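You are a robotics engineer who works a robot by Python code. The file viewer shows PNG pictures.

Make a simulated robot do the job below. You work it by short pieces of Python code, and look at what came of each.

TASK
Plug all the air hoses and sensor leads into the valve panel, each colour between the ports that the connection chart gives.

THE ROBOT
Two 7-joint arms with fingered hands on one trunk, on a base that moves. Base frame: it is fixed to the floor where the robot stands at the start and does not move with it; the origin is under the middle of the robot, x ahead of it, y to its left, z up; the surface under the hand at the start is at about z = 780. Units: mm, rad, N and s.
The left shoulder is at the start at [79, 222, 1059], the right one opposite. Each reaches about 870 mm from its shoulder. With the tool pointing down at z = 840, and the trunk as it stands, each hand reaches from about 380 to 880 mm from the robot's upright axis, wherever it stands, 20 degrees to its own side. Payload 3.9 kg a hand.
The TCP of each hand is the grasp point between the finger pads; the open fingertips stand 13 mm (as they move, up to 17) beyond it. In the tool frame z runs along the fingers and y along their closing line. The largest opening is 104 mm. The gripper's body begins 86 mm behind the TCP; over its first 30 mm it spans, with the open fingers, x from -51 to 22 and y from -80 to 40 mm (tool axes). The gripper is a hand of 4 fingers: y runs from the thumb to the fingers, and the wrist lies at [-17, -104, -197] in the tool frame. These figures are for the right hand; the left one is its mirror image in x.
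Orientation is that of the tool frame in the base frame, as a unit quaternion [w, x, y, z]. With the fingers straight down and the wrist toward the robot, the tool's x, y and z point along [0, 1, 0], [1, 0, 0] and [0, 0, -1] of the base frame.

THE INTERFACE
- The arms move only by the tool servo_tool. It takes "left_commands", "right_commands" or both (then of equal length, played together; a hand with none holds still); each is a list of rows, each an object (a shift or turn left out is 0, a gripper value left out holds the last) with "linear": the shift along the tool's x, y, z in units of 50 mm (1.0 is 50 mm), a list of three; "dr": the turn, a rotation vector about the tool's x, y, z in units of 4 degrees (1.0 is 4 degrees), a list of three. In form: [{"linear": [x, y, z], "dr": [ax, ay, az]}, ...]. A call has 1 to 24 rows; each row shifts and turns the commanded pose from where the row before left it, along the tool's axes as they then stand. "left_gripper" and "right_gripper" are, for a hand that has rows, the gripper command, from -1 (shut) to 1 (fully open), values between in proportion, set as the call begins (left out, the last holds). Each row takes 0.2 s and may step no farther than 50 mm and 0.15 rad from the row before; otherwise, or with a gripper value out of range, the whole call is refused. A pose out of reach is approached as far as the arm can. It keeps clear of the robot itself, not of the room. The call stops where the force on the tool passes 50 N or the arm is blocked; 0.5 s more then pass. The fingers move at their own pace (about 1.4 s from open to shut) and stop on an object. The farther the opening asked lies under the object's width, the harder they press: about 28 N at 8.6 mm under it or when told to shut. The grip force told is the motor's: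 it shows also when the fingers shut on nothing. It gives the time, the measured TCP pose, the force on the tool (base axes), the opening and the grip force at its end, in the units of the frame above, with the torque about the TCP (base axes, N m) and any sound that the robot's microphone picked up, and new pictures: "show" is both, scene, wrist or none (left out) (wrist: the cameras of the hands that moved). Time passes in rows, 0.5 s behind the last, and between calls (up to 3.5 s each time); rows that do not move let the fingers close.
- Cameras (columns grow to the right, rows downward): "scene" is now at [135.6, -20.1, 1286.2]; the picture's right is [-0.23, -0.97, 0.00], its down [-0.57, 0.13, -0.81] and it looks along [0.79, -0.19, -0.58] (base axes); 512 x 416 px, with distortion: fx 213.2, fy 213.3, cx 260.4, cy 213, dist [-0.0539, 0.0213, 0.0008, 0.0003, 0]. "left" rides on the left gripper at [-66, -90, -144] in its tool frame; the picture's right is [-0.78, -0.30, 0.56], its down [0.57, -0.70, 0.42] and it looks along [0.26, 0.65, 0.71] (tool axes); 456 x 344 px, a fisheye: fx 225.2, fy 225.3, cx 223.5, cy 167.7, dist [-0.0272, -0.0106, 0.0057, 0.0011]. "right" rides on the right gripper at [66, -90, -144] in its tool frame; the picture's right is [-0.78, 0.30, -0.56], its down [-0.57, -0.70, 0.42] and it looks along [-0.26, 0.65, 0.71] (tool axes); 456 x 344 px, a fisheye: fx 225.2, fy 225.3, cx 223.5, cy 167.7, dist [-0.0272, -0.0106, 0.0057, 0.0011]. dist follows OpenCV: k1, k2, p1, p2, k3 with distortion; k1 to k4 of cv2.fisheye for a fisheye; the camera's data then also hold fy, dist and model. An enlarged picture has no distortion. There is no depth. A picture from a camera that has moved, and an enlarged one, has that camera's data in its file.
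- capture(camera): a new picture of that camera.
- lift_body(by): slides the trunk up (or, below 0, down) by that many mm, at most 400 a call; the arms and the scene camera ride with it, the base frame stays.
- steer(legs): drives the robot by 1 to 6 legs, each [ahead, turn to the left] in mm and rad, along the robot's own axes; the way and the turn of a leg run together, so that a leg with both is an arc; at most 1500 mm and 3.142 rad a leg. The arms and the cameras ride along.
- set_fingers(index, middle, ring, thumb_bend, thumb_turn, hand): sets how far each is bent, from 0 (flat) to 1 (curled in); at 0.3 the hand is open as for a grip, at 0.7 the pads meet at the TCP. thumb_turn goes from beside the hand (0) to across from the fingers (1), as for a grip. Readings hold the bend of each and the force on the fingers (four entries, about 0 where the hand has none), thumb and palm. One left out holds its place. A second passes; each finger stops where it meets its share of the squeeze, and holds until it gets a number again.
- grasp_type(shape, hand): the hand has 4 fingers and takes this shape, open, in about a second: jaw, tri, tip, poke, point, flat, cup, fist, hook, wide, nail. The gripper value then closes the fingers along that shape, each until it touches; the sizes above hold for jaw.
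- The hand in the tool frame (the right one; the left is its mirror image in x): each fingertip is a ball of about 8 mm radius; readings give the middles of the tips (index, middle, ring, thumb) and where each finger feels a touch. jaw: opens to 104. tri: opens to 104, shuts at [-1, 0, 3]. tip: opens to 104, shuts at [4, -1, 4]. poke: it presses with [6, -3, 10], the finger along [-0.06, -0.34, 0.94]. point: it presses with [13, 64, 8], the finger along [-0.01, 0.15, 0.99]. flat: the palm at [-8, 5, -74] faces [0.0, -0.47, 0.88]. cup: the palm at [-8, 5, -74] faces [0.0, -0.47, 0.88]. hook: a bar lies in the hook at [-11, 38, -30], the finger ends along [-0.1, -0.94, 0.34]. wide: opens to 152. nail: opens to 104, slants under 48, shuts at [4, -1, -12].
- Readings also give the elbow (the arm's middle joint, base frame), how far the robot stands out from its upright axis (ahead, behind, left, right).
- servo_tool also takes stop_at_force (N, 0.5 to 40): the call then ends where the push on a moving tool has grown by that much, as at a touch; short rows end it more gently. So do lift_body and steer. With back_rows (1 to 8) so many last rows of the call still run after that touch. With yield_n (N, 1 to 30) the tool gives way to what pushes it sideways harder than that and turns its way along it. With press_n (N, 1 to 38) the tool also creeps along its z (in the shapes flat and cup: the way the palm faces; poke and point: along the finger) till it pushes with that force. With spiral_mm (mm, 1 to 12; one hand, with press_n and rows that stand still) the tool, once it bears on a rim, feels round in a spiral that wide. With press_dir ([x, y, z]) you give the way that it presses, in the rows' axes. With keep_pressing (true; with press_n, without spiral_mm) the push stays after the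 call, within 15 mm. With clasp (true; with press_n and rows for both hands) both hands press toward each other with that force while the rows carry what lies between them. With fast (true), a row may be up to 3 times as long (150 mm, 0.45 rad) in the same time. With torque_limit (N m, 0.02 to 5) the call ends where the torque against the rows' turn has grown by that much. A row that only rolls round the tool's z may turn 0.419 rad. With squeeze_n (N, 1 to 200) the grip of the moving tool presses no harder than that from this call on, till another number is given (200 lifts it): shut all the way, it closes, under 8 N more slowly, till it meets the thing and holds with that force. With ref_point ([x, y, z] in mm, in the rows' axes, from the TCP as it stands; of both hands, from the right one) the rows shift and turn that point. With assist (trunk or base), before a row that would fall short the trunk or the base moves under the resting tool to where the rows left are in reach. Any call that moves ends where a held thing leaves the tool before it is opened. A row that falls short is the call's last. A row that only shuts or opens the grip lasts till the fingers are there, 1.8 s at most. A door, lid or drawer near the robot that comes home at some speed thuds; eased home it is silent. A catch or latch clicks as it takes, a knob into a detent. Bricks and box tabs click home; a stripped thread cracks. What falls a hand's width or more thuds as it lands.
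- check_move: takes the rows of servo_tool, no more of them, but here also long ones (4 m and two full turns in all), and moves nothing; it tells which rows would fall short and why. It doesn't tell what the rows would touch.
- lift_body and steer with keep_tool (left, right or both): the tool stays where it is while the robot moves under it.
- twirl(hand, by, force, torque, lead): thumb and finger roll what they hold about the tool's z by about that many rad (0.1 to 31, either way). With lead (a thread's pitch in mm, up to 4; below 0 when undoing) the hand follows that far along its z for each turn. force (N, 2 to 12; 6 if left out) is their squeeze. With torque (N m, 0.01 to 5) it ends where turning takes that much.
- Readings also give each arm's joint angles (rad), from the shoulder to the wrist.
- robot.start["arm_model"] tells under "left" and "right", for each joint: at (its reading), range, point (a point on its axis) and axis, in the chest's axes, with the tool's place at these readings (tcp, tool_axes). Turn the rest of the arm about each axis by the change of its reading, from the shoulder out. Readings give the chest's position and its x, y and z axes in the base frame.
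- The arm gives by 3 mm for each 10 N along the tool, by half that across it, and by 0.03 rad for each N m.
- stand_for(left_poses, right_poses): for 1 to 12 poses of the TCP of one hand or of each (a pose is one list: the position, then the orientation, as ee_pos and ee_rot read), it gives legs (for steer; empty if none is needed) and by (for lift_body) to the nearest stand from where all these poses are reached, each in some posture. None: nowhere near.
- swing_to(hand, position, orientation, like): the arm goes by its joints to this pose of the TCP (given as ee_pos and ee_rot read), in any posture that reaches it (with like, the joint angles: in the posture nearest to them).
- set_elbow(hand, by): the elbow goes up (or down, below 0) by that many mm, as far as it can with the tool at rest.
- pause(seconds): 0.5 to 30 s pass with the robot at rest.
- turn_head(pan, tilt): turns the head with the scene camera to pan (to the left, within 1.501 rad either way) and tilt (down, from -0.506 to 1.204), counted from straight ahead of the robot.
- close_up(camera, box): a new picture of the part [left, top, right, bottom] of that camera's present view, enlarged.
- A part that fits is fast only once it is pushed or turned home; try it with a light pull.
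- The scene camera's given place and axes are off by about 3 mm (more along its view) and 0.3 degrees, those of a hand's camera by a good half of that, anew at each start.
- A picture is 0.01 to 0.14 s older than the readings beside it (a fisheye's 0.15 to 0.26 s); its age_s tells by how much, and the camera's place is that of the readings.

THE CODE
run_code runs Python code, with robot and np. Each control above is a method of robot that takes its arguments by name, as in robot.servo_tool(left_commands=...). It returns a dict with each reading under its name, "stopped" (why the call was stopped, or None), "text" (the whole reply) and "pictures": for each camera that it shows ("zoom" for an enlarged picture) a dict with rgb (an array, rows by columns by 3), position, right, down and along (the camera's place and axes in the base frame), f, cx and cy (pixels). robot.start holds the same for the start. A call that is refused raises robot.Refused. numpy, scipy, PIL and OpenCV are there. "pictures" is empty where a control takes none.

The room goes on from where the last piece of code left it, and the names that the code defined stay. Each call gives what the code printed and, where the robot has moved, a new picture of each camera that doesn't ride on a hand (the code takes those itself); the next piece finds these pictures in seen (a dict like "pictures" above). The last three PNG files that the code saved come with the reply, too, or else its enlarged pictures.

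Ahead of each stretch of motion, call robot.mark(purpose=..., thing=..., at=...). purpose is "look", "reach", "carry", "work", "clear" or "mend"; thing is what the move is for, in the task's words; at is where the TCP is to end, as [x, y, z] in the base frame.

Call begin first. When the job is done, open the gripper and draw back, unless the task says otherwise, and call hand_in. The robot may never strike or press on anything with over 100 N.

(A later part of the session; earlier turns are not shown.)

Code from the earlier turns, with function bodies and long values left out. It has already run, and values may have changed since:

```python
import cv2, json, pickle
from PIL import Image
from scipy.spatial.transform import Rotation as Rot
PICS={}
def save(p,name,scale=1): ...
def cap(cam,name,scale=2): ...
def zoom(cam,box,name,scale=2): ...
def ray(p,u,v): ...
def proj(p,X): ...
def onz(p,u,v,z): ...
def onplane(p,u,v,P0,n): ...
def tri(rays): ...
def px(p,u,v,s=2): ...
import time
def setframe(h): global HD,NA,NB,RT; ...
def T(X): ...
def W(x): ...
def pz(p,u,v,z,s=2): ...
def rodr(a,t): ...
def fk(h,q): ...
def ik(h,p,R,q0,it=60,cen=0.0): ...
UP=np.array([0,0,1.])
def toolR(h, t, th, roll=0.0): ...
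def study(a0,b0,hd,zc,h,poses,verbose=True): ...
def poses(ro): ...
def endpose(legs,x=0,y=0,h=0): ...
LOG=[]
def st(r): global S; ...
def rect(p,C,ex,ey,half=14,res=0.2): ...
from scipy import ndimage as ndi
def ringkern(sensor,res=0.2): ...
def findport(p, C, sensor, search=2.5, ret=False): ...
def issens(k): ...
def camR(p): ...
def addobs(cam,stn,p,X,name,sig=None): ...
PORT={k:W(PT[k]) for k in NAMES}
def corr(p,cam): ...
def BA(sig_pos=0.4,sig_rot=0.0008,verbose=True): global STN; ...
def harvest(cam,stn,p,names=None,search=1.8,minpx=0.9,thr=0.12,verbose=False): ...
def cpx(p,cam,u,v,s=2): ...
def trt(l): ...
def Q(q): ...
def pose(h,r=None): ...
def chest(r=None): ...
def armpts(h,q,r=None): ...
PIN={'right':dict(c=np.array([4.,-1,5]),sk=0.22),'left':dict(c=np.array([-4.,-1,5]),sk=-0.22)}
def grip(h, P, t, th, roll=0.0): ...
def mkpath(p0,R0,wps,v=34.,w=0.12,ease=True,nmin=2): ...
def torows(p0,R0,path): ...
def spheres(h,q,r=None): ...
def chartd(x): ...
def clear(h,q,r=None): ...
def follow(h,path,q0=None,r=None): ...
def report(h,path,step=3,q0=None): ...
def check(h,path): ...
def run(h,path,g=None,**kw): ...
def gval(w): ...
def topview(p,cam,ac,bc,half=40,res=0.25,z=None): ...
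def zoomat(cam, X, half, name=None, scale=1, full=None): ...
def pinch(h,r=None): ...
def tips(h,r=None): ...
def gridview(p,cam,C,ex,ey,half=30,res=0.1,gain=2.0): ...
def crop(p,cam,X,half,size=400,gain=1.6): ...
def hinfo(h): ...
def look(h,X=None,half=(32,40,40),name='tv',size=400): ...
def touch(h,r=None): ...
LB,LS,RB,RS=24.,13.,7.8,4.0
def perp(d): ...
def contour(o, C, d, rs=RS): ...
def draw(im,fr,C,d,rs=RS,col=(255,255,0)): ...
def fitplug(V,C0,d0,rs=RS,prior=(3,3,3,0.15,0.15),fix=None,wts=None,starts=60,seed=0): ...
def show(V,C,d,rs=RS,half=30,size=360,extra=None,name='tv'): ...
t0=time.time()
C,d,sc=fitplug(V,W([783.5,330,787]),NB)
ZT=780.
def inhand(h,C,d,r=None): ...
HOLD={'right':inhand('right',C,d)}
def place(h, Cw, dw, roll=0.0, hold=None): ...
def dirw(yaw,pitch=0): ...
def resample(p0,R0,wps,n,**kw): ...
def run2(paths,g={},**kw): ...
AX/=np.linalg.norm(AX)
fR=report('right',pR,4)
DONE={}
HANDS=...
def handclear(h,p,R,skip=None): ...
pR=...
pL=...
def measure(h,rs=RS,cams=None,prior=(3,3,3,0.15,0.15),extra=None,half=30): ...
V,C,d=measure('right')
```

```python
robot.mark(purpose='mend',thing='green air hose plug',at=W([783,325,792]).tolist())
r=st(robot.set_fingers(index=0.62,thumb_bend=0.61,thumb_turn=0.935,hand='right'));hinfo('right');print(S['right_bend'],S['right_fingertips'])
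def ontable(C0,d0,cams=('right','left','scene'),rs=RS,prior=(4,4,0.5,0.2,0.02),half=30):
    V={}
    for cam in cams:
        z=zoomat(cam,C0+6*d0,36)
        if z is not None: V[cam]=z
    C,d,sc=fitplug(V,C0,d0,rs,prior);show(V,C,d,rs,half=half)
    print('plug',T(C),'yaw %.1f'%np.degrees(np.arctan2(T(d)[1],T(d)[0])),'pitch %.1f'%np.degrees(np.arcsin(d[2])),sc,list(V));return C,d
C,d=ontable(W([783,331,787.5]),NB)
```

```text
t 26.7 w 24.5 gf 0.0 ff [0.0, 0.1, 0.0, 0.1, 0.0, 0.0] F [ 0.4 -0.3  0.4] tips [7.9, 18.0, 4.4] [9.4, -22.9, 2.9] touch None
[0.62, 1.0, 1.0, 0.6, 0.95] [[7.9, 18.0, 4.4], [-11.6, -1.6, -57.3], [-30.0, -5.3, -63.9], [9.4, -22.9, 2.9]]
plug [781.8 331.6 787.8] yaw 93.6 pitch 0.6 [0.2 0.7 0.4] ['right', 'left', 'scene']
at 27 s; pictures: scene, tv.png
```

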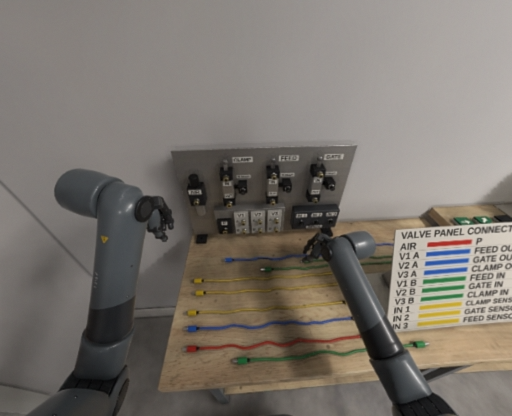

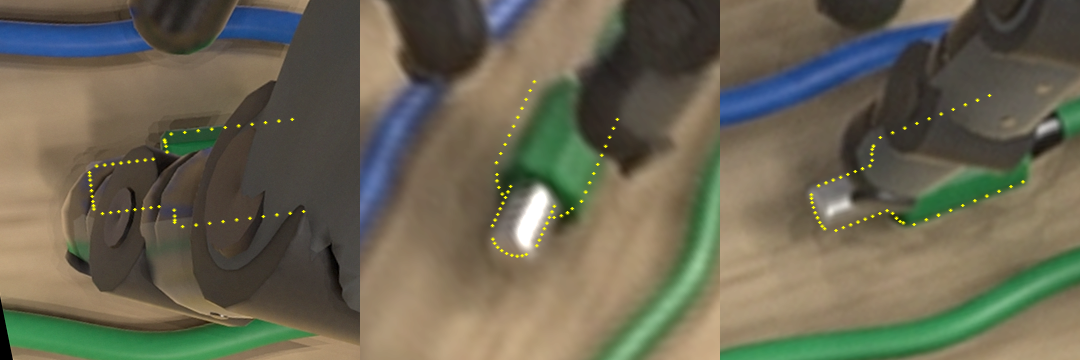

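```python
r=st(robot.set_fingers(index=0.63,thumb_bend=0.63,hand='right'));hinfo('right')
def setpin(h):
    ft=np.array(S[h+'_fingertips']);PIN[h]['c']=(ft[0]+ft[3])/2;v=ft[0]-ft[3];PIN[h]['v']=v/np.linalg.norm(v)
def grip2(h,P,t,th,roll=0.0):
    # the line thumb->index level and square to the plug
    Rp=toolR(h,t,th,roll);y=PIN[h]['v'];x=np.array([1.,0,0]);x-=y*(x@y);x/=np.linalg.norm(x)
    R=Rp@np.stack([x,y,np.cross(x,y)],1).T
    return np.array(P,float)-R@PIN[h]['c'],R
setpin('right');TH=np.radians(22);d[2]=0;d/=np.linalg.norm(d)
G=C-1.0*d
pa=mkpath(*pose('right'),[grip2('right',[G[0],G[1],ZT+27],d,TH),grip2('right',[G[0],G[1],ZT+13],d,TH)],v=12,w=0.1)
report('right',pa,0)
r=run('right',pa);print(tips('right'),S['right_finger forces'])
pg=grip2('right',[G[0],G[1],ZT+8.0],d,TH)
r=run('right',mkpath(*pose('right'),[pg],v=2.5,ease=False)+[pg]);hinfo('right');print(tips('right'),touch('right'))
V=look('right',half=(30,30,30))
```

```text
t 27.6 w 21.1 gf 0.0 ff [0.0, 0.1, 0.0, 0.1, 0.0, 0.0] F [ 0.7  0.1 -0.4] tips [8.2, 16.4, 4.1] [9.7, -18.2, 2.4] touch None
6 [784. 321. 793.] [ 0.12  0.38 -0.17  1.74  0.63 -1.02  0.23] e0.0 {'chart': (20, 'wrist'), 'table': 16, 'panel': 55, 'elb': array([327., 211., 931.])}
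min chart (15, 'wrist') table 16 panel 53 maxerr 0.0
t 29.4 right at [783.7 322.1 791.9] err [ 0.1  0.8 -0.8] rot 0.004 F [-0.1 -0.3  1.3] w 20.8 gf 0.1
[[799.3 332.6 792.2]
 [781.9 289.7 840.6]
 [780.  269.9 839.6]
 [764.7 330.3 792.1]] [0.1, 0.0, 0.1, 0.0, 0.1, 0.0]
t 30.1 right at [782.7 320.4 792.5] err [-0.9 -0.9  4.8] rot 0.005 F [-0.7 -1.7  8.7] w 20.8 gf 0.1
t 30.1 w 20.8 gf 0.1 ff [0.0, 0.0, 0.0, 0.1, 0.0, 0.1] F [-0.7 -1.7  8.7] tips [8.2, 16.4, 4.1] [10.0, -19.1, 3.4] touch None
[[798.3 330.9 792.8]
 [781.1 287.8 841.1]
 [779.2 268.  840. ]
 [762.8 329.2 792. ]] []
at 30 s; pictures: scene, tv.png
```

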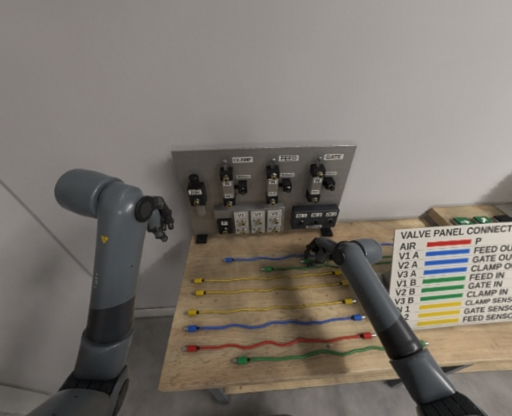

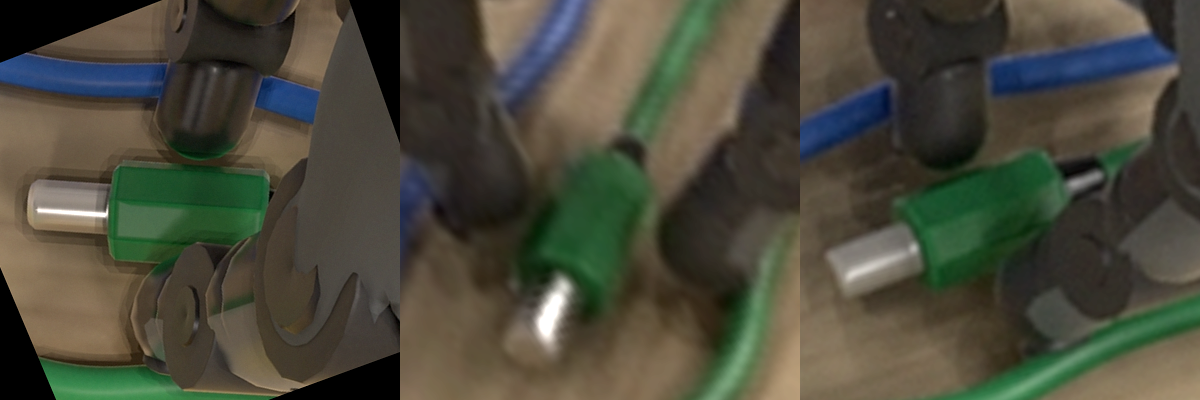

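```python
F=T(S['right_force']);tau=T(S['right_ft_torque']);print(F,np.array2string(tau,precision=3),'contact offset',np.cross(F,tau)/(F@F)*1000,'TCP',T(pose('right')[0]))
print(S['right_bend'],clear('right',S['right_joint angles']))
Xp=pinch('right')
im1=crop(zoomat('scene',Xp,100),'scene',Xp+[0,0,15],70,600,1.8)[0]
im2=crop(zoomat('left',Xp,70),'left',Xp+[0,0,10],55,600,2.0)[0]
Image.fromarray(np.hstack([im1,im2])).save('tv.png')
```

```text
[-0.7 -1.7  8.7] [0.036 0.246 0.04 ] contact offset [-27.9   4.4  -1.5] TCP [782.7 320.4 792.5]
[0.63, 1.0, 1.0, 0.62, 0.94] {'chart': (20, 'wrist'), 'table': 15, 'panel': 54, 'elb': array([329., 210., 933.])}
at 30 s; pictures: tv.png
```

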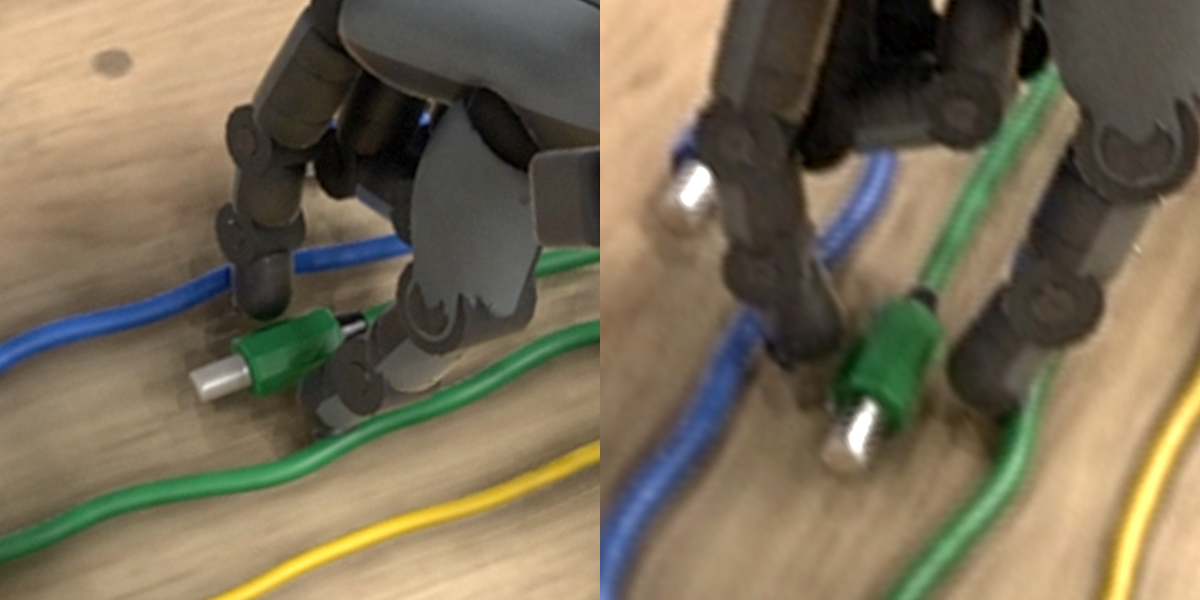

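```python
def crayuv(fr,u,v):
    X,ex,ey,half,size,o=fr;Y=X+ex*(u/(size-1)*2-1)*half+ey*(v/(size-1)*2-1)*half;dd=Y-o;return o,dd/np.linalg.norm(dd)
fr={c:crop(V[c],c,Xp,30,400)[1] for c in V}
print('index ball',trt([crayuv(fr['right'],207,112),crayuv(fr['left'],78,183),crayuv(fr['scene'],141,124)]))
print('thumb ball',trt([crayuv(fr['right'],186,308),crayuv(fr['left'],308,243),crayuv(fr['scene'],248,292)]))
print(tips('right'))
for L_ in LOG[-14:]:
    print(L_['time'],T(L_['right_ee_pos']),T(L_['right_force']),L_['right_fingertips'][0],L_['right_fingertips'][3],L_.get('right_touch'),(np.cross(T(L_['right_force']),T(L_['right_ft_torque']))/(np.array(L_['right_force'])@L_['right_force'])*1000))
```

```text
index ball (array([799.8, 331. , 789.4]), array([0.3, 0.4, 0.2]))
thumb ball (array([763.3, 330. , 789.7]), array([0.1, 0.3, 0.3]))
[[798.3 330.9 792.8]
 [781.1 287.8 841.1]
 [779.2 268.  840. ]
 [762.8 329.2 792. ]]
14.5 [785.3 341.1 838.3] [-0.1 -0.5 -0.2] [7.6, 18.4, 4.2] [-0.1, -21.1, 2.9] None [-24.6  -3.4  20.7]
15.9 [784.3 322.7 793.2] [ 0.3 -0.2  0. ] [7.6, 18.4, 4.2] [-0.1, -21.1, 2.9] None [ 68.6 100.    5.9]
17.1 [783.8 321.4 794.7] [-0.6 -0.1  0.3] [7.6, 18.4, 4.2] [-0.1, -21.1, 2.9] None [  7.4 -40.    0. ]
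18.8 [784.6 321.8 795.9] [-0.9 -0.2  1.2] [8.1, 10.7, 3.4] [0.8, -13.3, 2.5] [[4.0, 6.7, 7.1], None, None, [-1.5, -6.9, 6.9]] [ 7.5 18.5  8.9]
20.1 [784.5 322.9 794.8] [ 0.8 -0.1 -1.1] [8.5, 16.8, 3.5] [-0.3, -18.5, 2.1] None [  2.7 -13.    3.3]
21.0 [783.2 323.3 791.2] [0.1 0.8 2. ] [8.5, 16.8, 3.5] [-0.3, -18.5, 2.1] [[4.2, 18.3, 12.7], None, None, None] [ 4.1 -6.2  2.2]
22.3 [784.2 323.5 792.9] [-0.1  0.9  6.5] [7.4, 6.6, 2.4] [-7.3, -11.6, 1.3] [[4.5, 3.4, 4.2], None, None, [-3.1, -7.1, 2.8]] [ 1.3  1.9 -0.2]
23.2 [783.2 322.8 793.1] [0.4 0.  8.5] [6.6, 7.8, 3.0] [-3.0, -11.9, 2.2] [[5.1, 5.3, 4.3], None, None, [-1.2, -7.2, 3.6]] [ 1.   2.1 -0.1]
24.2 [783.9 322.5 792.8] [ 0.7 -1.   6.6] [8.0, 9.0, 4.6] [2.5, -12.6, 1.7] [[5.6, 6.0, 4.5], None, None, [1.7, -6.8, 4.8]] [-2.5  5.7  1.1]
25.2 [783.2 333.1 816.1] [ 0.  -0.4 -0.3] [7.2, 4.6, 2.6] [9.1, -8.1, 0.2] None [   3.1 -106.5  127.3]
26.7 [783.2 334.4 817.8] [ 0.4 -0.3  0.4] [7.9, 18.0, 4.4] [9.4, -22.9, 2.9] None [22.4 35.7  4.8]
27.6 [783.2 334.5 817.9] [ 0.7  0.1 -0.4] [8.2, 16.4, 4.1] [9.7, -18.2, 2.4] None [17.1  7.3 32.4]
29.4 [783.7 322.1 791.9] [-0.1 -0.3  1.3] [8.2, 16.4, 4.1] [9.7, -18.2, 2.4] None [-57.1   8.9  -1.6]
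30.1 [782.7 320.4 792.5] [-0.7 -1.7  8.7] [8.2, 16.4, 4.1] [10.0, -19.1, 3.4] None [-27.9   4.4  -1.5]
at 30 s; pictures: none, as the robot has not moved
```

```python
PIN['right']['c']=np.array([8.95,-0.9,3.25])
p1=grip2('right',[*(G+3.0*NA)[:2],ZT+12.5],d,TH);pg=grip2('right',[*(G+3.0*NA)[:2],ZT+9.0],d,TH)
r=run('right',[p1,p1,pg,pg],squeeze_n=10);hinfo('right');print(tips('right')[[0,3]],touch('right'))
def cpt(h):
    F=T(S[h+'_force']);return T(pose(h)[0])+np.cross(F,T(S[h+'_ft_torque']))/(F@F)*1000
print(cpt('right'))
```

```text
t 31.4 right at [785.  323.5 793. ] err [-1.6  2.2  4.3] rot 0.007 F [-4. -0. 14.] w 22.4 gf 7.2
t 31.4 w 22.4 gf 7.2 ff [0.0, 0.1, 0.0, 0.0, 13.5, 0.0] F [-4. -0. 14.] tips [8.2, 16.4, 4.1] [7.2, -19.9, 2.7] touch [None, None, None, [2.6, -21.4, 12.9]]
[[800.7 333.9 793.2]
 [764.6 329.6 792.1]] [None, None, None, array([763.8, 329.1, 780.8])]
[761.5 330.3 786.4]
at 31 s; pictures: scene
```

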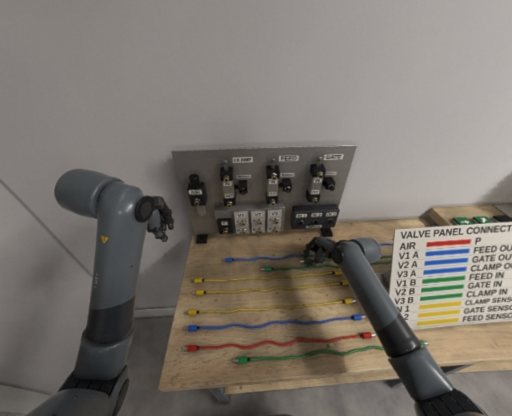

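```python
p0,R0=pose('right');th_=p0+R0@np.array(S['right_fingertips'][3])
Rr=rodr(d,0.075);tgt=(th_+Rr@(p0-th_)+[0,0,3.0],Rr@R0)
print(T(tgt[0]+tgt[1]@np.array(S['right_fingertips'][0])))
r=run('right',mkpath(p0,R0,[tgt],w=0.04,ease=False)+[tgt]*3,press_n=4,press_dir=(R0.T@-UP).tolist());hinfo('right');print(tips('right')[[0,3]],touch('right'),cpt('right'));print(r['text'].split('\n')[-1])
```

```text
[800.6 333.9 793.5]
t 32.9 right at [787.5 321.3 789.1] err [ 2.5 -2.2 -5.4] rot 0.014 F [1.6 0.5 2.8] w 18.4 gf 1.8
t 32.9 w 18.4 gf 1.8 ff [3.3, 0.1, 0.0, 0.1, 0.1, 0.1] F [1.6 0.5 2.8] tips [8.1, 16.5, 3.7] [8.9, -17.2, 0.4] touch [[2.4, 16.3, 12.2], None, None, None]
[[803.2 331.5 788.7]
 [769.7 328.2 792.2]] [array([803.1, 329.5, 778.6]), None, None, None] [798.3 322.1 782.9]
head pan, tilt: [-0.051, 0.721]
at 33 s; pictures: scene
```

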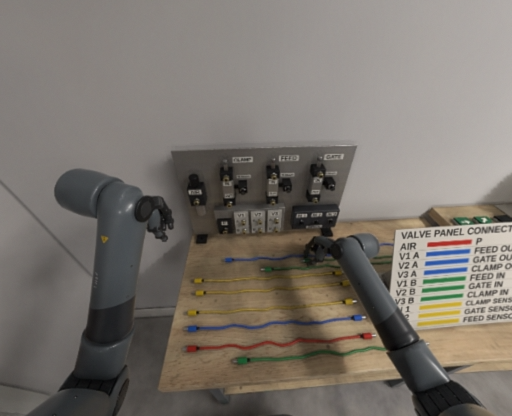

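```python
r=st(robot.set_fingers(index=0.78,thumb_bend=0.78,hand='right'));hinfo('right');print(tips('right')[[0,3]],touch('right'),S['right_bend'])
V=look('right',half=(30,30,30))
C,d=ontable(W([784,331,787.8]),d,prior=(3,3,1.5,0.15,0.08))
```

```text
t 34.2 w 11.7 gf 8.1 ff [9.8, 0.0, 0.0, 0.0, 6.5, 0.1] F [-0.3  0.1  2.4] tips [8.0, 15.7, 3.3] [8.1, -11.1, 1.7] touch [[7.3, 12.9, 5.4], None, None, [6.4, -5.1, 1.5]]
[[801.2 332.1 790.7]
 [774.6 329.4 792.4]] [array([798.4, 332. , 788.5]), None, None, array([780.7, 328.2, 791.9])] [0.65, 1.0, 1.0, 0.65, 0.97]
plug [786.6 331.2 788.3] yaw 95.4 pitch 1.4 [0.6 0.8 0.6] ['right', 'left', 'scene']
at 34 s; pictures: scene, tv.png
```

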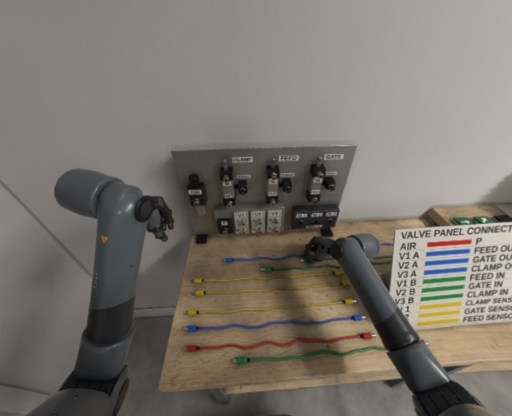

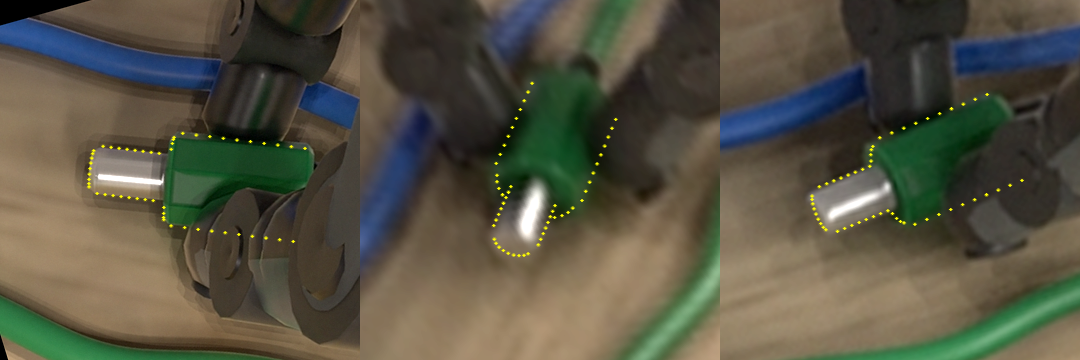

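```python
HOLD['right']=inhand('right',C,d);print(HOLD)
p0,R0=pose('right');pa=[(p0+W([0,b,z]),R0) for b,z in [(0,5),(2,12),(6,21),(14,31)]]
robot.mark(purpose='carry',thing='green air hose plug to V1 B',at=pa[-1][0].tolist())
r=run('right',pa);hinfo('right')
V,C,d=measure('right')
```

```text
{'right': (array([7.4, 1. , 5.7]), array([ 0.9, -0. ,  0.4]))}
t 35.4 right at [787.  334.1 819.3] err [ 0.7 -2.1 -2.5] rot 0.003 F [-0.7  0.3  0. ] w 11.8 gf 5.7
t 35.4 w 11.8 gf 5.7 ff [6.1, 0.0, 0.0, 0.0, 5.8, 0.0] F [-0.7  0.3  0. ] tips [8.0, 15.8, 4.1] [8.1, -11.1, 1.7] touch [[8.2, 9.6, 2.8], None, None, [7.8, -3.3, 2.6]]
plug [786.7 346.3 817.6] [-0.029  0.999  0.018] in hand [10.6  0.7  6.2] [0.931 0.052 0.362] score [0.6 0.7 0.4] ['right', 'left', 'scene']
at 36 s; pictures: scene, tv.png
```

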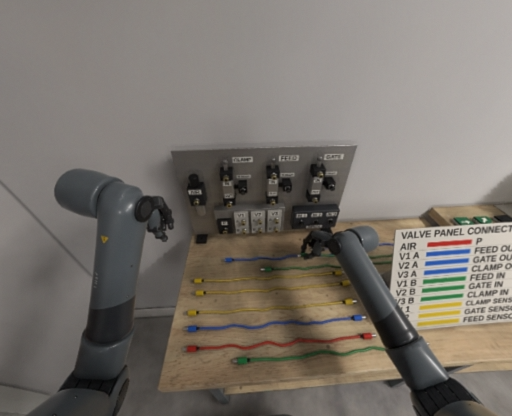

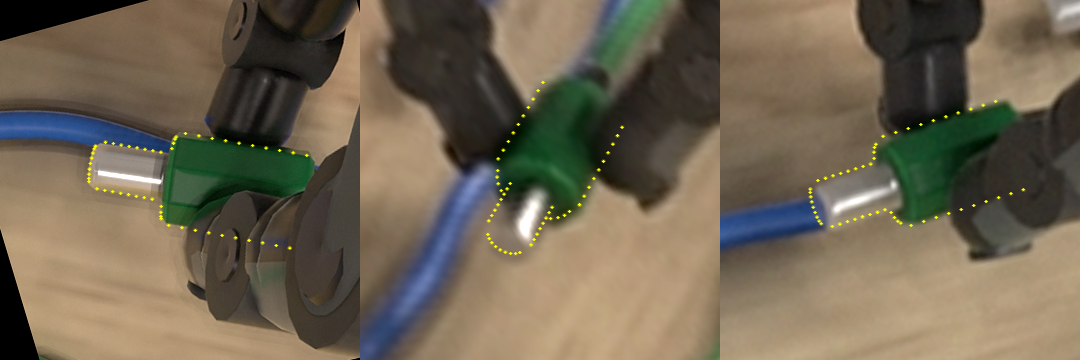

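```python
r=st(robot.set_fingers(index=0.78,thumb_bend=0.78,hand='right'));hinfo('right')
V,C,d=measure('right');HOLD['right']=inhand('right',C,d);PIN['right']['sk']=0.0
for ro in np.arange(0.2,1.3,0.15):
    p,R=place('right',PORT['V1 B']-AX*12,AX,ro);print(round(ro,2),T(p+R@[68,-95,-150]).round(),handclear('right',p,R))
```

```text
t 36.8 w 12.1 gf 5.4 ff [5.2, 0.0, 0.1, 0.0, 5.1, 0.1] F [-0.1  0.  -0.1] tips [8.4, 16.8, 3.9] [8.0, -10.6, 2.3] touch [[7.8, 10.8, 2.9], None, None, [7.8, -4.5, 3.3]]
plug [787.2 346.3 817. ] [-0.044  0.997  0.059] in hand [10.6  1.3  6.4] [0.945 0.036 0.326] score [0.6 0.7 0.4] ['right', 'left', 'scene']
0.2 [ 870.  615. 1027.] (np.float64(8.9), 'block/11')
0.35 [ 870.  587. 1034.] (np.float64(9.0), 'block/11')
0.5 [ 870.  558. 1037.] (np.float64(-3.7), 'CLAMP SENSOR/11')
0.65 [ 870.  529. 1036.] (np.float64(-0.6), 'CLAMP SENSOR/11')
0.8 [ 870.  501. 1030.] (np.float64(9.4), 'block/11')
0.95 [ 870.  474. 1020.] (np.float64(9.5), 'block/11')
1.1 [ 869.  449. 1006.] (np.float64(6.7), 'FEED OUT/11')
1.25 [869. 426. 989.] (np.float64(5.0), 'FEED OUT/11')
at 37 s; pictures: scene, tv.png
```

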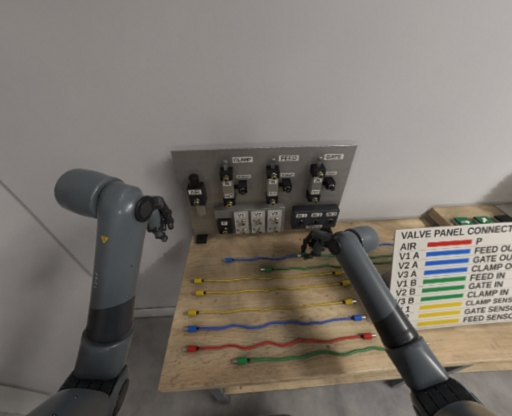

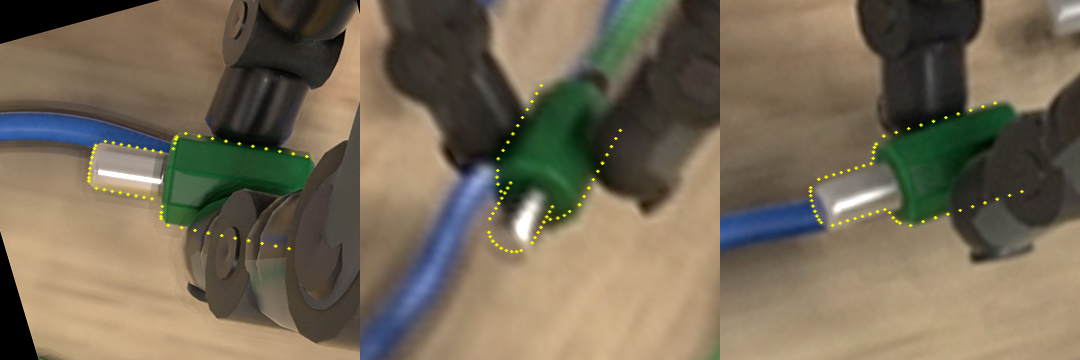

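```python
pR=mkpath(*pose('right'),[place('right',W([785,420,850]),dirw(88)),place('right',W([786,520,872]),dirw(75),0.15),place('right',W([792,610,880]),dirw(50),0.4)],v=26)
pL=mkpath(*pose('left'),[grip('left',W([760,810,930]),-NB,np.radians(35)),grip('left',W([795,825,815]),-NB,np.radians(58))],v=28)
print(len(pR),len(pL),check('right',pR),check('left',pL))
robot.mark(purpose='carry',thing='green air hose plug to V1 B',at=pR[-1][0].tolist())
r=run2({'right':pR,'left':pL},g={'left':gval(24)},squeeze_n=24);hinfo('right')
V,C,d=measure('right');_=cap('left','L4',1.5);_=zoom('scene',[200,200,420,330],'Zt',2)
```

```text
13 11 every row is in reach every row is in reach
t 40.1 right at [785.2 602.2 881.5] err [ 0.8  1.6 -1.2] rot 0.006 F [ 0.4  0.3 -0.2] w 12.1 gf 5.3
t 40.1 left at [795.8 830.3 814. ] err [ 0.5 -0.   0.3] rot 0.005 F [ 0.1 -0.1  0.1] w 25.2 gf 0.1
t 40.1 w 12.1 gf 5.3 ff [5.2, 0.0, 0.1, 0.0, 4.8, 0.1] F [ 0.4  0.3 -0.2] tips [8.4, 16.8, 3.9] [8.0, -10.6, 2.3] touch [[8.3, 10.8, 4.7], None, None, [7.8, -3.2, 3.5]]
plug [791.6 609.7 877.2] [0.639 0.768 0.037] in hand [8.  2.2 6.9] [0.957 0.02  0.29 ] score [0.5 0.5 0. ] ['right', 'left', 'scene']
at 42 s; pictures: scene, tv.png, L4.png, Zt.png
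```

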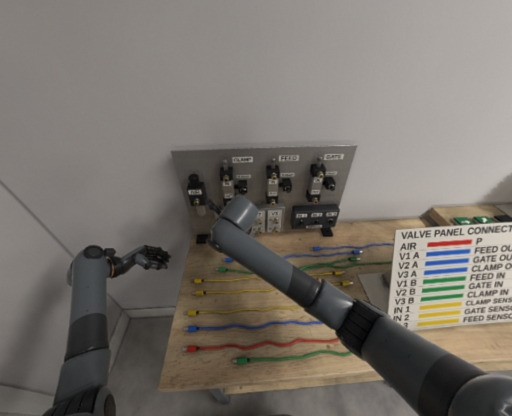

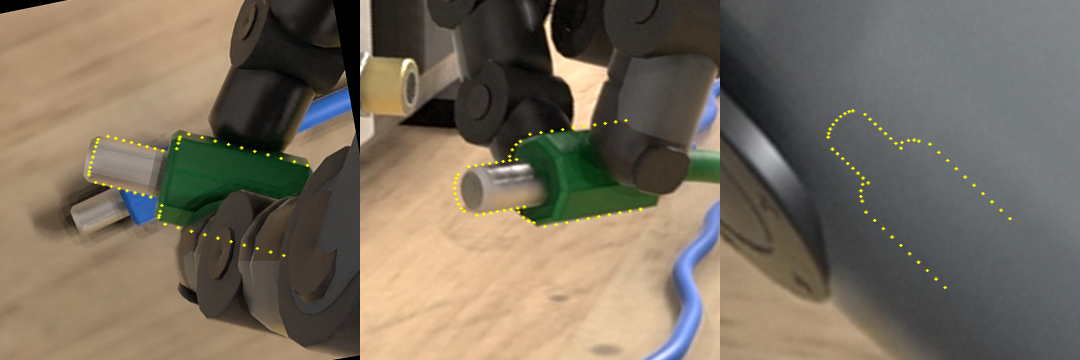

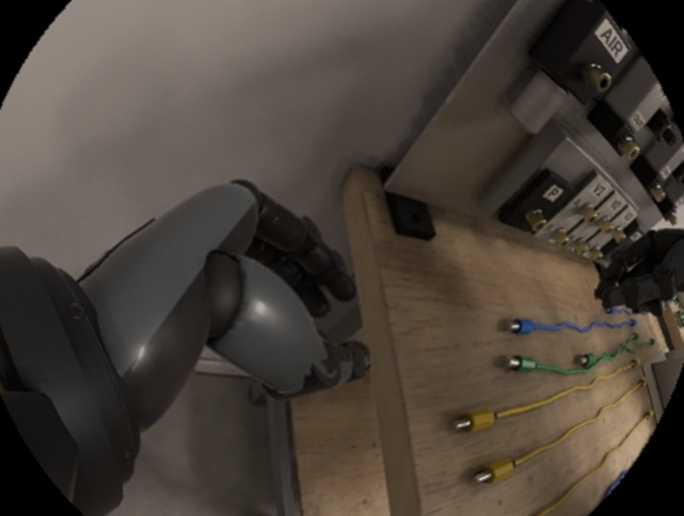

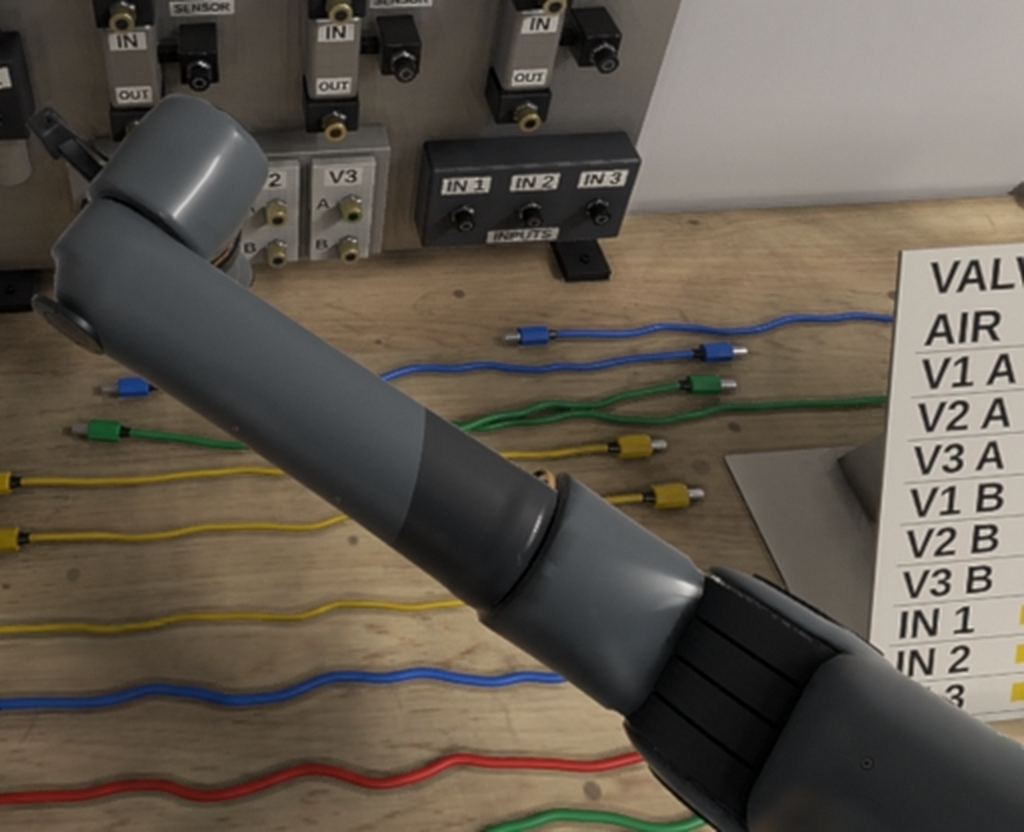

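```python
pc=corr(PICS['Zt'],'scene')
for uv in [(105,430),(133,387),(708,384),(718,352),(533,335),(635,446),(880,400)]: print(uv,T(pz(pc,*uv,787.8)))
_=zoom('left',[330,160,456,280],'Zl',2);_=cap('right','R4',2)
```

```text
(105, 430) [769.6 634.3 787.8]
(133, 387) [808.1 614.6 787.8]
(708, 384) [776.3 158.7 787.8]
(718, 352) [806.7 137.6 787.8]
(533, 335) [835.7 283.8 787.8]
(635, 446) [725.3 236.4 787.8]
(880, 400) [751.3  30.9 787.8]
at 42 s; pictures: Zl.png, R4.png
```

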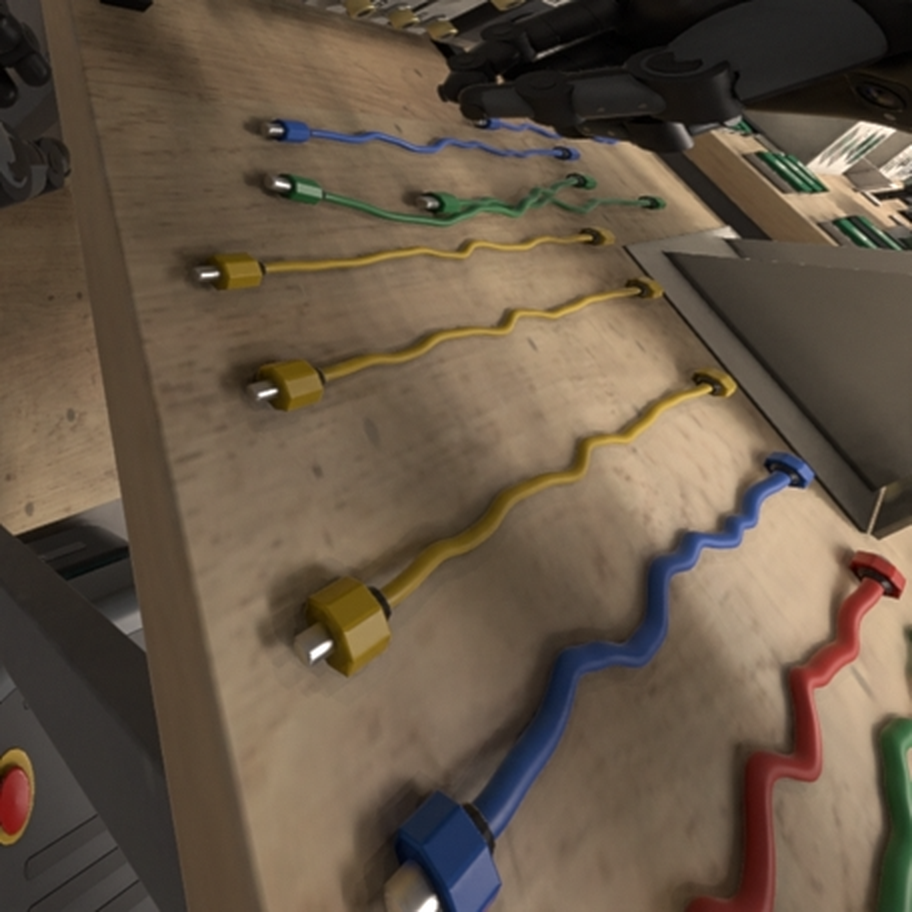

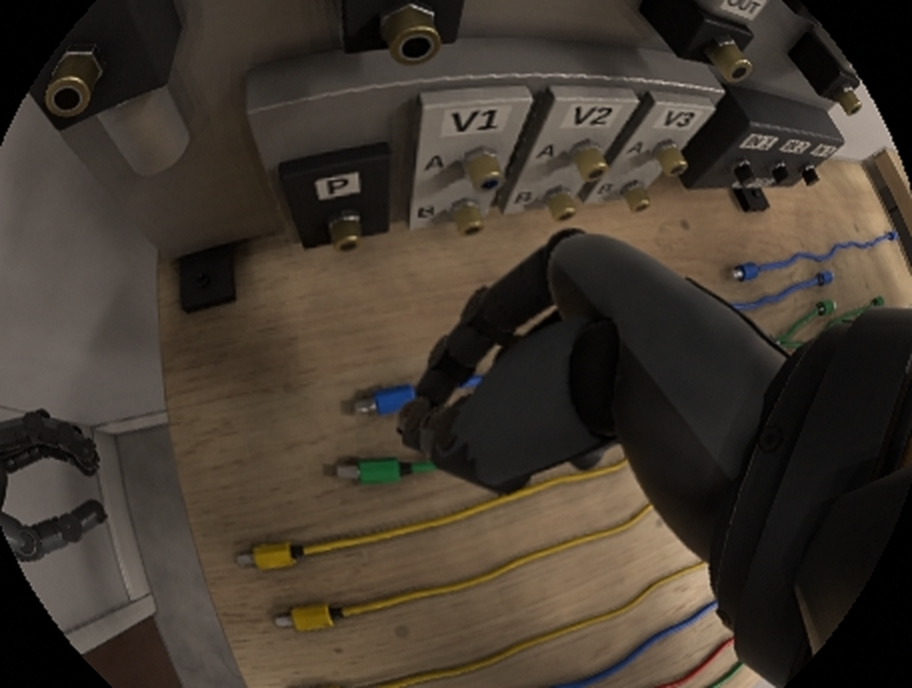

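```python
r=st(robot.pause(seconds=0.5)) if False else None
C,d=ontable(W([769.6,634.3,787.8]),dirw(88),cams=('right','left','scene'))
robot.mark(purpose='mend',thing='green air hose plug',at=(C+[0,0,45]).tolist())
r=st(robot.grasp_type(shape='nail',hand='right'));hinfo('right');print(S['right_fingertips'],S['right_bend'])
d[2]=0;d/=np.linalg.norm(d)
PIN['right'].update(c=np.array([4.,-1,-5]),v=np.array([0.0,1,0]))
pa=mkpath(*pose('right'),[grip2('right',[C[0],C[1],ZT+50],d,np.radians(10))],v=25)
print(check('right',pa));report('right',pa,0)
r=run('right',pa,g=gval(26));hinfo('right');print(S['right_fingertips'],S['right_bend'])
Xp=pinch('right')
ims=[crop(zoomat('left',Xp,80),'left',Xp+[0,0,5],65,600,2.0)[0],crop(zoomat('right',Xp,60),'right',Xp,50,600,2.0)[0]]
Image.fromarray(np.hstack(ims)).save('tv2.png')
```

```text
plug [770.2 634.6 786.8] yaw 79.9 pitch -0.7 [0.7 0.5 0.7] ['right', 'left', 'scene']
t 43.3 w 92.3 gf 0.0 ff [0.0, 0.0, 0.0, 0.1, 0.0, 0.1] F [-0.  -0.7 -0.6] tips [12.3, 57.4, 3.2] [0.6, -56.6, 1.9] touch None
[[12.3, 57.4, 3.2], [-10.4, -3.5, -46.2], [-30.3, -7.2, -55.0], [0.6, -56.6, 1.9]] [0.32, 0.93, 0.95, 0.36, 0.98]
every row is in reach
7 [771. 631. 824.] [ 0.74  0.19 -1.11  1.48  0.11 -1.35  1.52] e0.0 {'chart': (134, 'fore'), 'table': 51, 'panel': 67, 'elb': array([476., 304., 992.])}
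min chart (134, 'fore') table 51 panel 47 maxerr 0.0
t 45.4 right at [769.8 632.4 824. ] err [-0.8  1.  -0.4] rot 0.006 F [-0.2  0.1 -0.3] w 24.5 gf 0.0
t 45.4 w 24.5 gf 0.0 ff [0.1, 0.0, 0.0, 0.1, 0.0, 0.0] F [-0.2  0.1 -0.3] tips [8.7, 17.5, -11.4] [0.8, -21.1, -13.1] touch None
[[8.7, 17.5, -11.4], [-10.7, -3.5, -47.0], [-30.3, -7.2, -55.0], [0.8, -21.1, -13.1]] [0.72, 0.94, 0.95, 0.5, 1.0]
at 45 s; pictures: scene, tv.png, tv2.png
```

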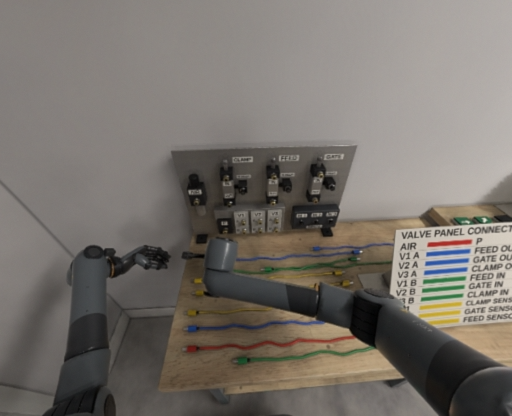

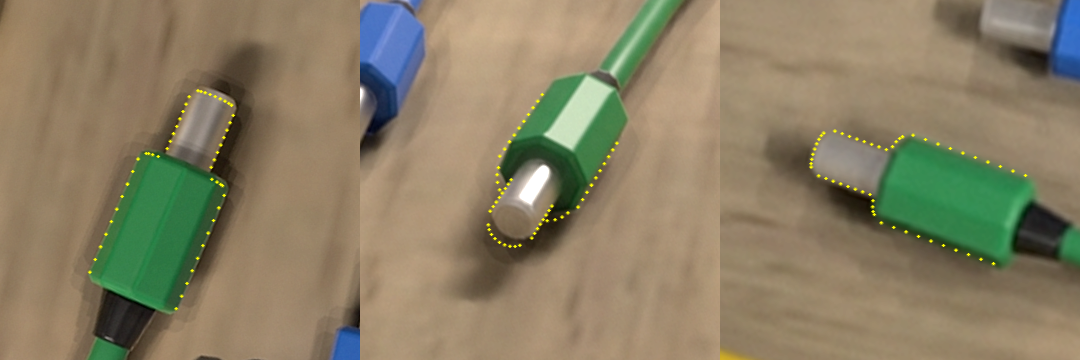

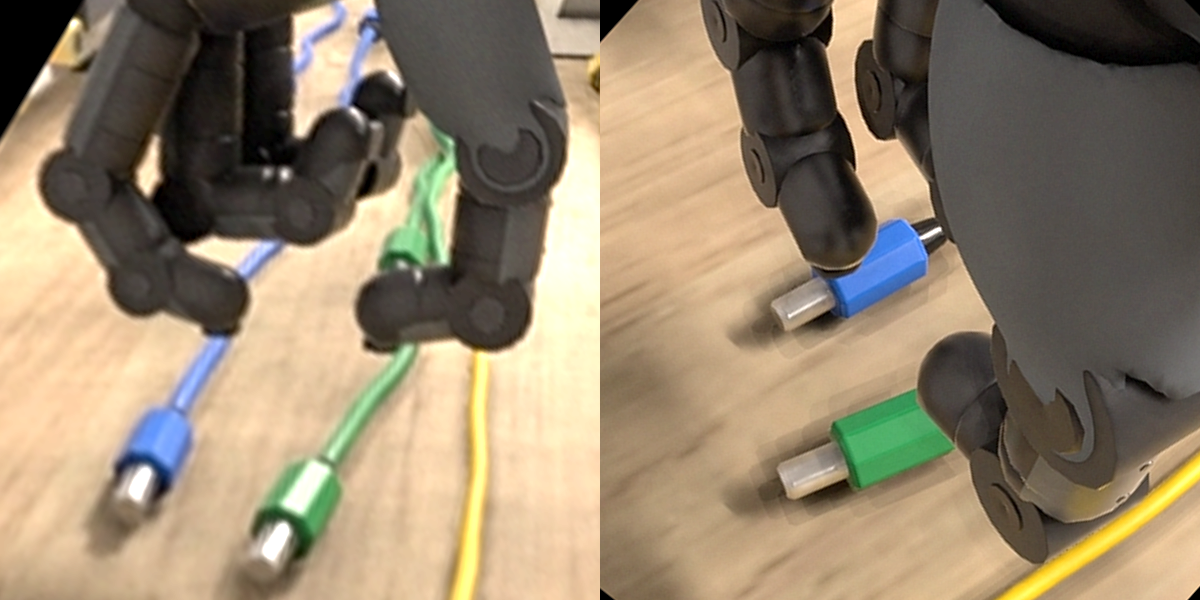

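```python
ft=np.array(S['right_fingertips']);PIN['right'].update(c=(ft[0]+ft[3])/2,v=np.array([8,29,1.7])/np.linalg.norm([8,29,1.7]))
TH=np.radians(12);G=C-1.5*d
pg=grip2('right',[G[0],G[1],ZT+15],d,TH,-0.03)
pa=mkpath(*pose('right'),[grip2('right',[G[0],G[1],ZT+30],d,TH,-0.03),pg],v=10,w=0.1)
robot.mark(purpose='reach',thing='green air hose plug',at=pg[0].tolist())
r=run('right',pa);hinfo('right');print(tips('right')[[0,3]])
p0,R0=pose('right')
r=st(robot.servo_tool(right_commands=[{}]*4,press_n=3,press_dir=(R0.T@-UP).tolist()));hinfo('right');print(tips('right')[[0,3]],touch('right'),cpt('right'))
def side(h,half=45,name='tv2'):
    Xp=pinch(h);o='left' if h=='right' else 'right'
    ims=[crop(zoomat(o,Xp,half+10),o,Xp,half,520,2.0)[0],crop(zoomat(h,Xp,half+10),h,Xp,half,520,2.0)[0]]
    Image.fromarray(np.hstack(ims)).save(name+'.png')
side('right')
```

```text
t 46.9 right at [771.9 630.4 784.2] err [0.8 0.1 2.1] rot 0.005 F [-0.4 -0.4  1.4] w 25.7 gf 0.0
t 46.9 w 25.7 gf 0.0 ff [1.8, 0.1, 0.0, 0.0, 0.0, 0.0] F [-0.4 -0.4  1.4] tips [9.4, 19.7, -12.7] [0.8, -21.1, -13.1] touch [[8.3, 35.7, -7.9], None, None, None]
[[792.  627.8 799.2]
 [751.7 638.1 796.5]]
t 47.9 w 25.3 gf 0.0 ff [3.1, 0.1, 0.0, 0.0, 0.0, 0.1] F [-0.5 -0.7  2.3] tips [8.6, 20.3, -10.8] [0.7, -21.7, -13.6] touch [[8.7, 35.1, -8.0], None, None, None]
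[[792.3 627.2 797.4]
 [750.9 638.2 797. ]] [array([806. , 621.3, 795.2]), None, None, None] [821.1 632.9 795. ]
at 48 s; pictures: scene, tv2.png
```

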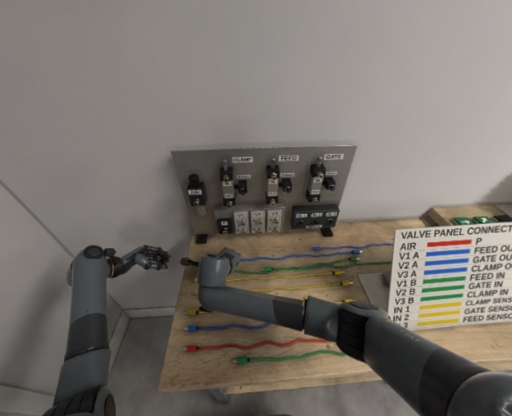

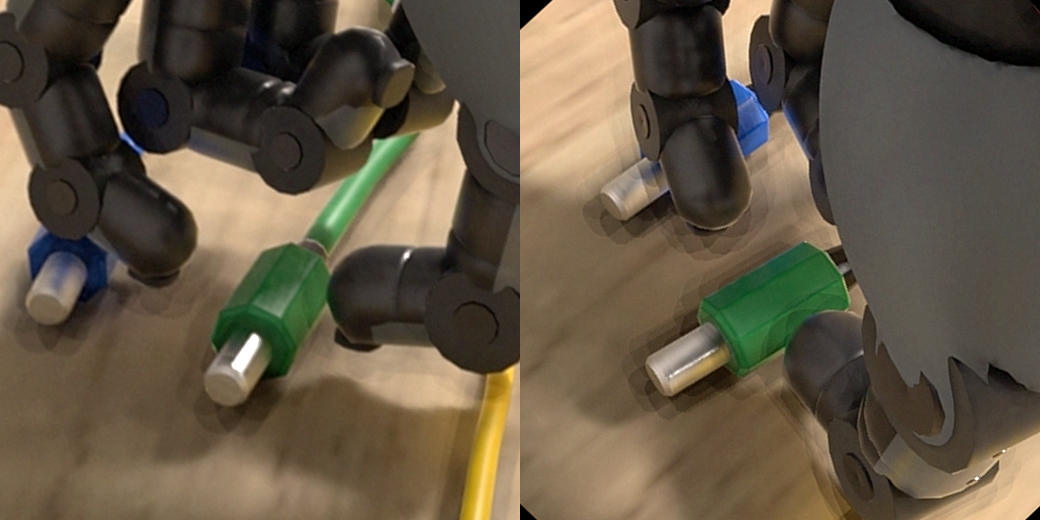

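```python
robot.mark(purpose='mend',thing='green air hose plug',at=(pose('right')[0]+NA*9-UP*7).tolist())
p0,R0=pose('right')
r=run('right',[(p0+NA*x,R0) for x in (3,7,11,13)]);hinfo('right')
p0,R0=pose('right')
r=run('right',[(p0+UP*3,R0),(p0+UP*3-NA*2,R0),(p0+UP*3-NA*3,R0),(p0+UP*3-NA*3,R0)],g=gval(19));hinfo('right');print(tips('right')[[0,3]])
side('right')
```

```text
t 49.0 right at [785.7 632.  783.9] err [ 0.9  1.5 -0.4] rot 0.003 F [-0.8 -0.9  3. ] w 26.4 gf 0.1
t 49.0 w 26.4 gf 0.1 ff [3.8, 0.0, 0.0, 0.1, 0.1, 0.0] F [-0.8 -0.9  3. ] tips [9.0, 19.8, -12.7] [0.7, -21.7, -13.6] touch [[8.2, 27.6, -6.8], None, None, None]
t 50.3 right at [781.3 630.6 786.4] err [-1.4 -1.4 -0.5] rot 0.005 F [-0.   0.6  0. ] w 21.0 gf 0.1
t 50.3 w 21.0 gf 0.1 ff [1.1, 0.0, 0.2, 0.0, 0.0, 0.0] F [-0.   0.6  0. ] tips [8.9, 16.5, -11.8] [-0.5, -20.0, -13.2] touch [[7.5, 25.1, -7.1], None, None, None]
[[798.4 629.1 800.4]
 [761.5 636.6 798.5]]
at 50 s; pictures: scene, tv2.png
```

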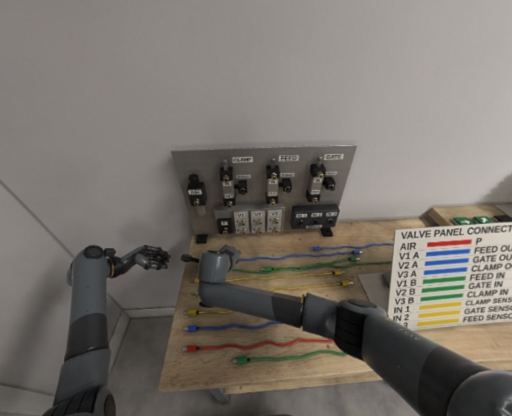

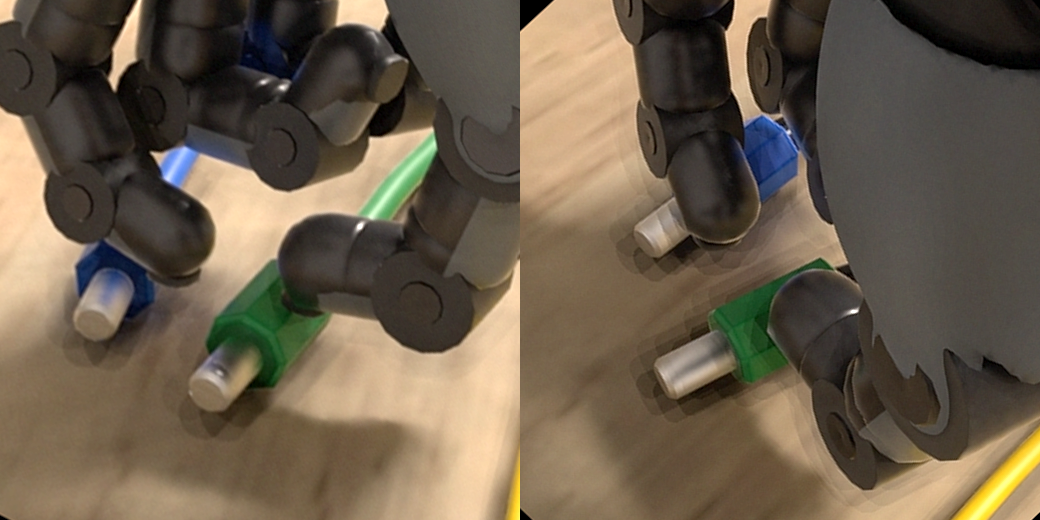

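```python
p0,R0=pose('right');TH=np.radians(12)
PIN['right'].update(c=np.array([4.1,-0.85,2.8]),v=np.array([8,28,1.2])/np.linalg.norm([8,28,1.2]))
tg=grip2('right',W([777,634,ZT+45]),dirw(90),TH)
r=run('right',mkpath(p0,R0,[(p0+UP*14,R0),tg],v=16))
r=st(robot.grasp_type(shape='tip',hand='right'));hinfo('right')
C,d=ontable(W([778,634,787.5]),dirw(80),cams=('right','left','scene'),prior=(5,6,0.6,0.25,0.02))
Cb,db=ontable(W([808,614,787.5]),dirw(90),cams=('right','left'),prior=(4,4,0.6,0.2,0.02))
side('right',60)
```

```text
t 51.6 right at [777.5 629.7 825.8] err [ 1.   0.3 -1.1] rot 0.003 F [0.4 1.5 0.4] w 20.8 gf 0.0
t 52.5 w 91.7 gf 0.1 ff [0.0, 0.0, 0.0, 0.0, 0.0, 0.0] F [ 0.  -0.5  0.2] tips [12.5, 55.7, 3.6] [1.1, -58.9, 1.4] touch None
plug [775.  634.6 787.9] yaw 76.2 pitch 0.4 [0.8 0.6 0.2] ['right', 'left', 'scene']
plug [807.9 615.  787.6] yaw 90.4 pitch 0.4 [0.8 0.7] ['right', 'left']
at 53 s; pictures: scene, tv.png, tv2.png
```

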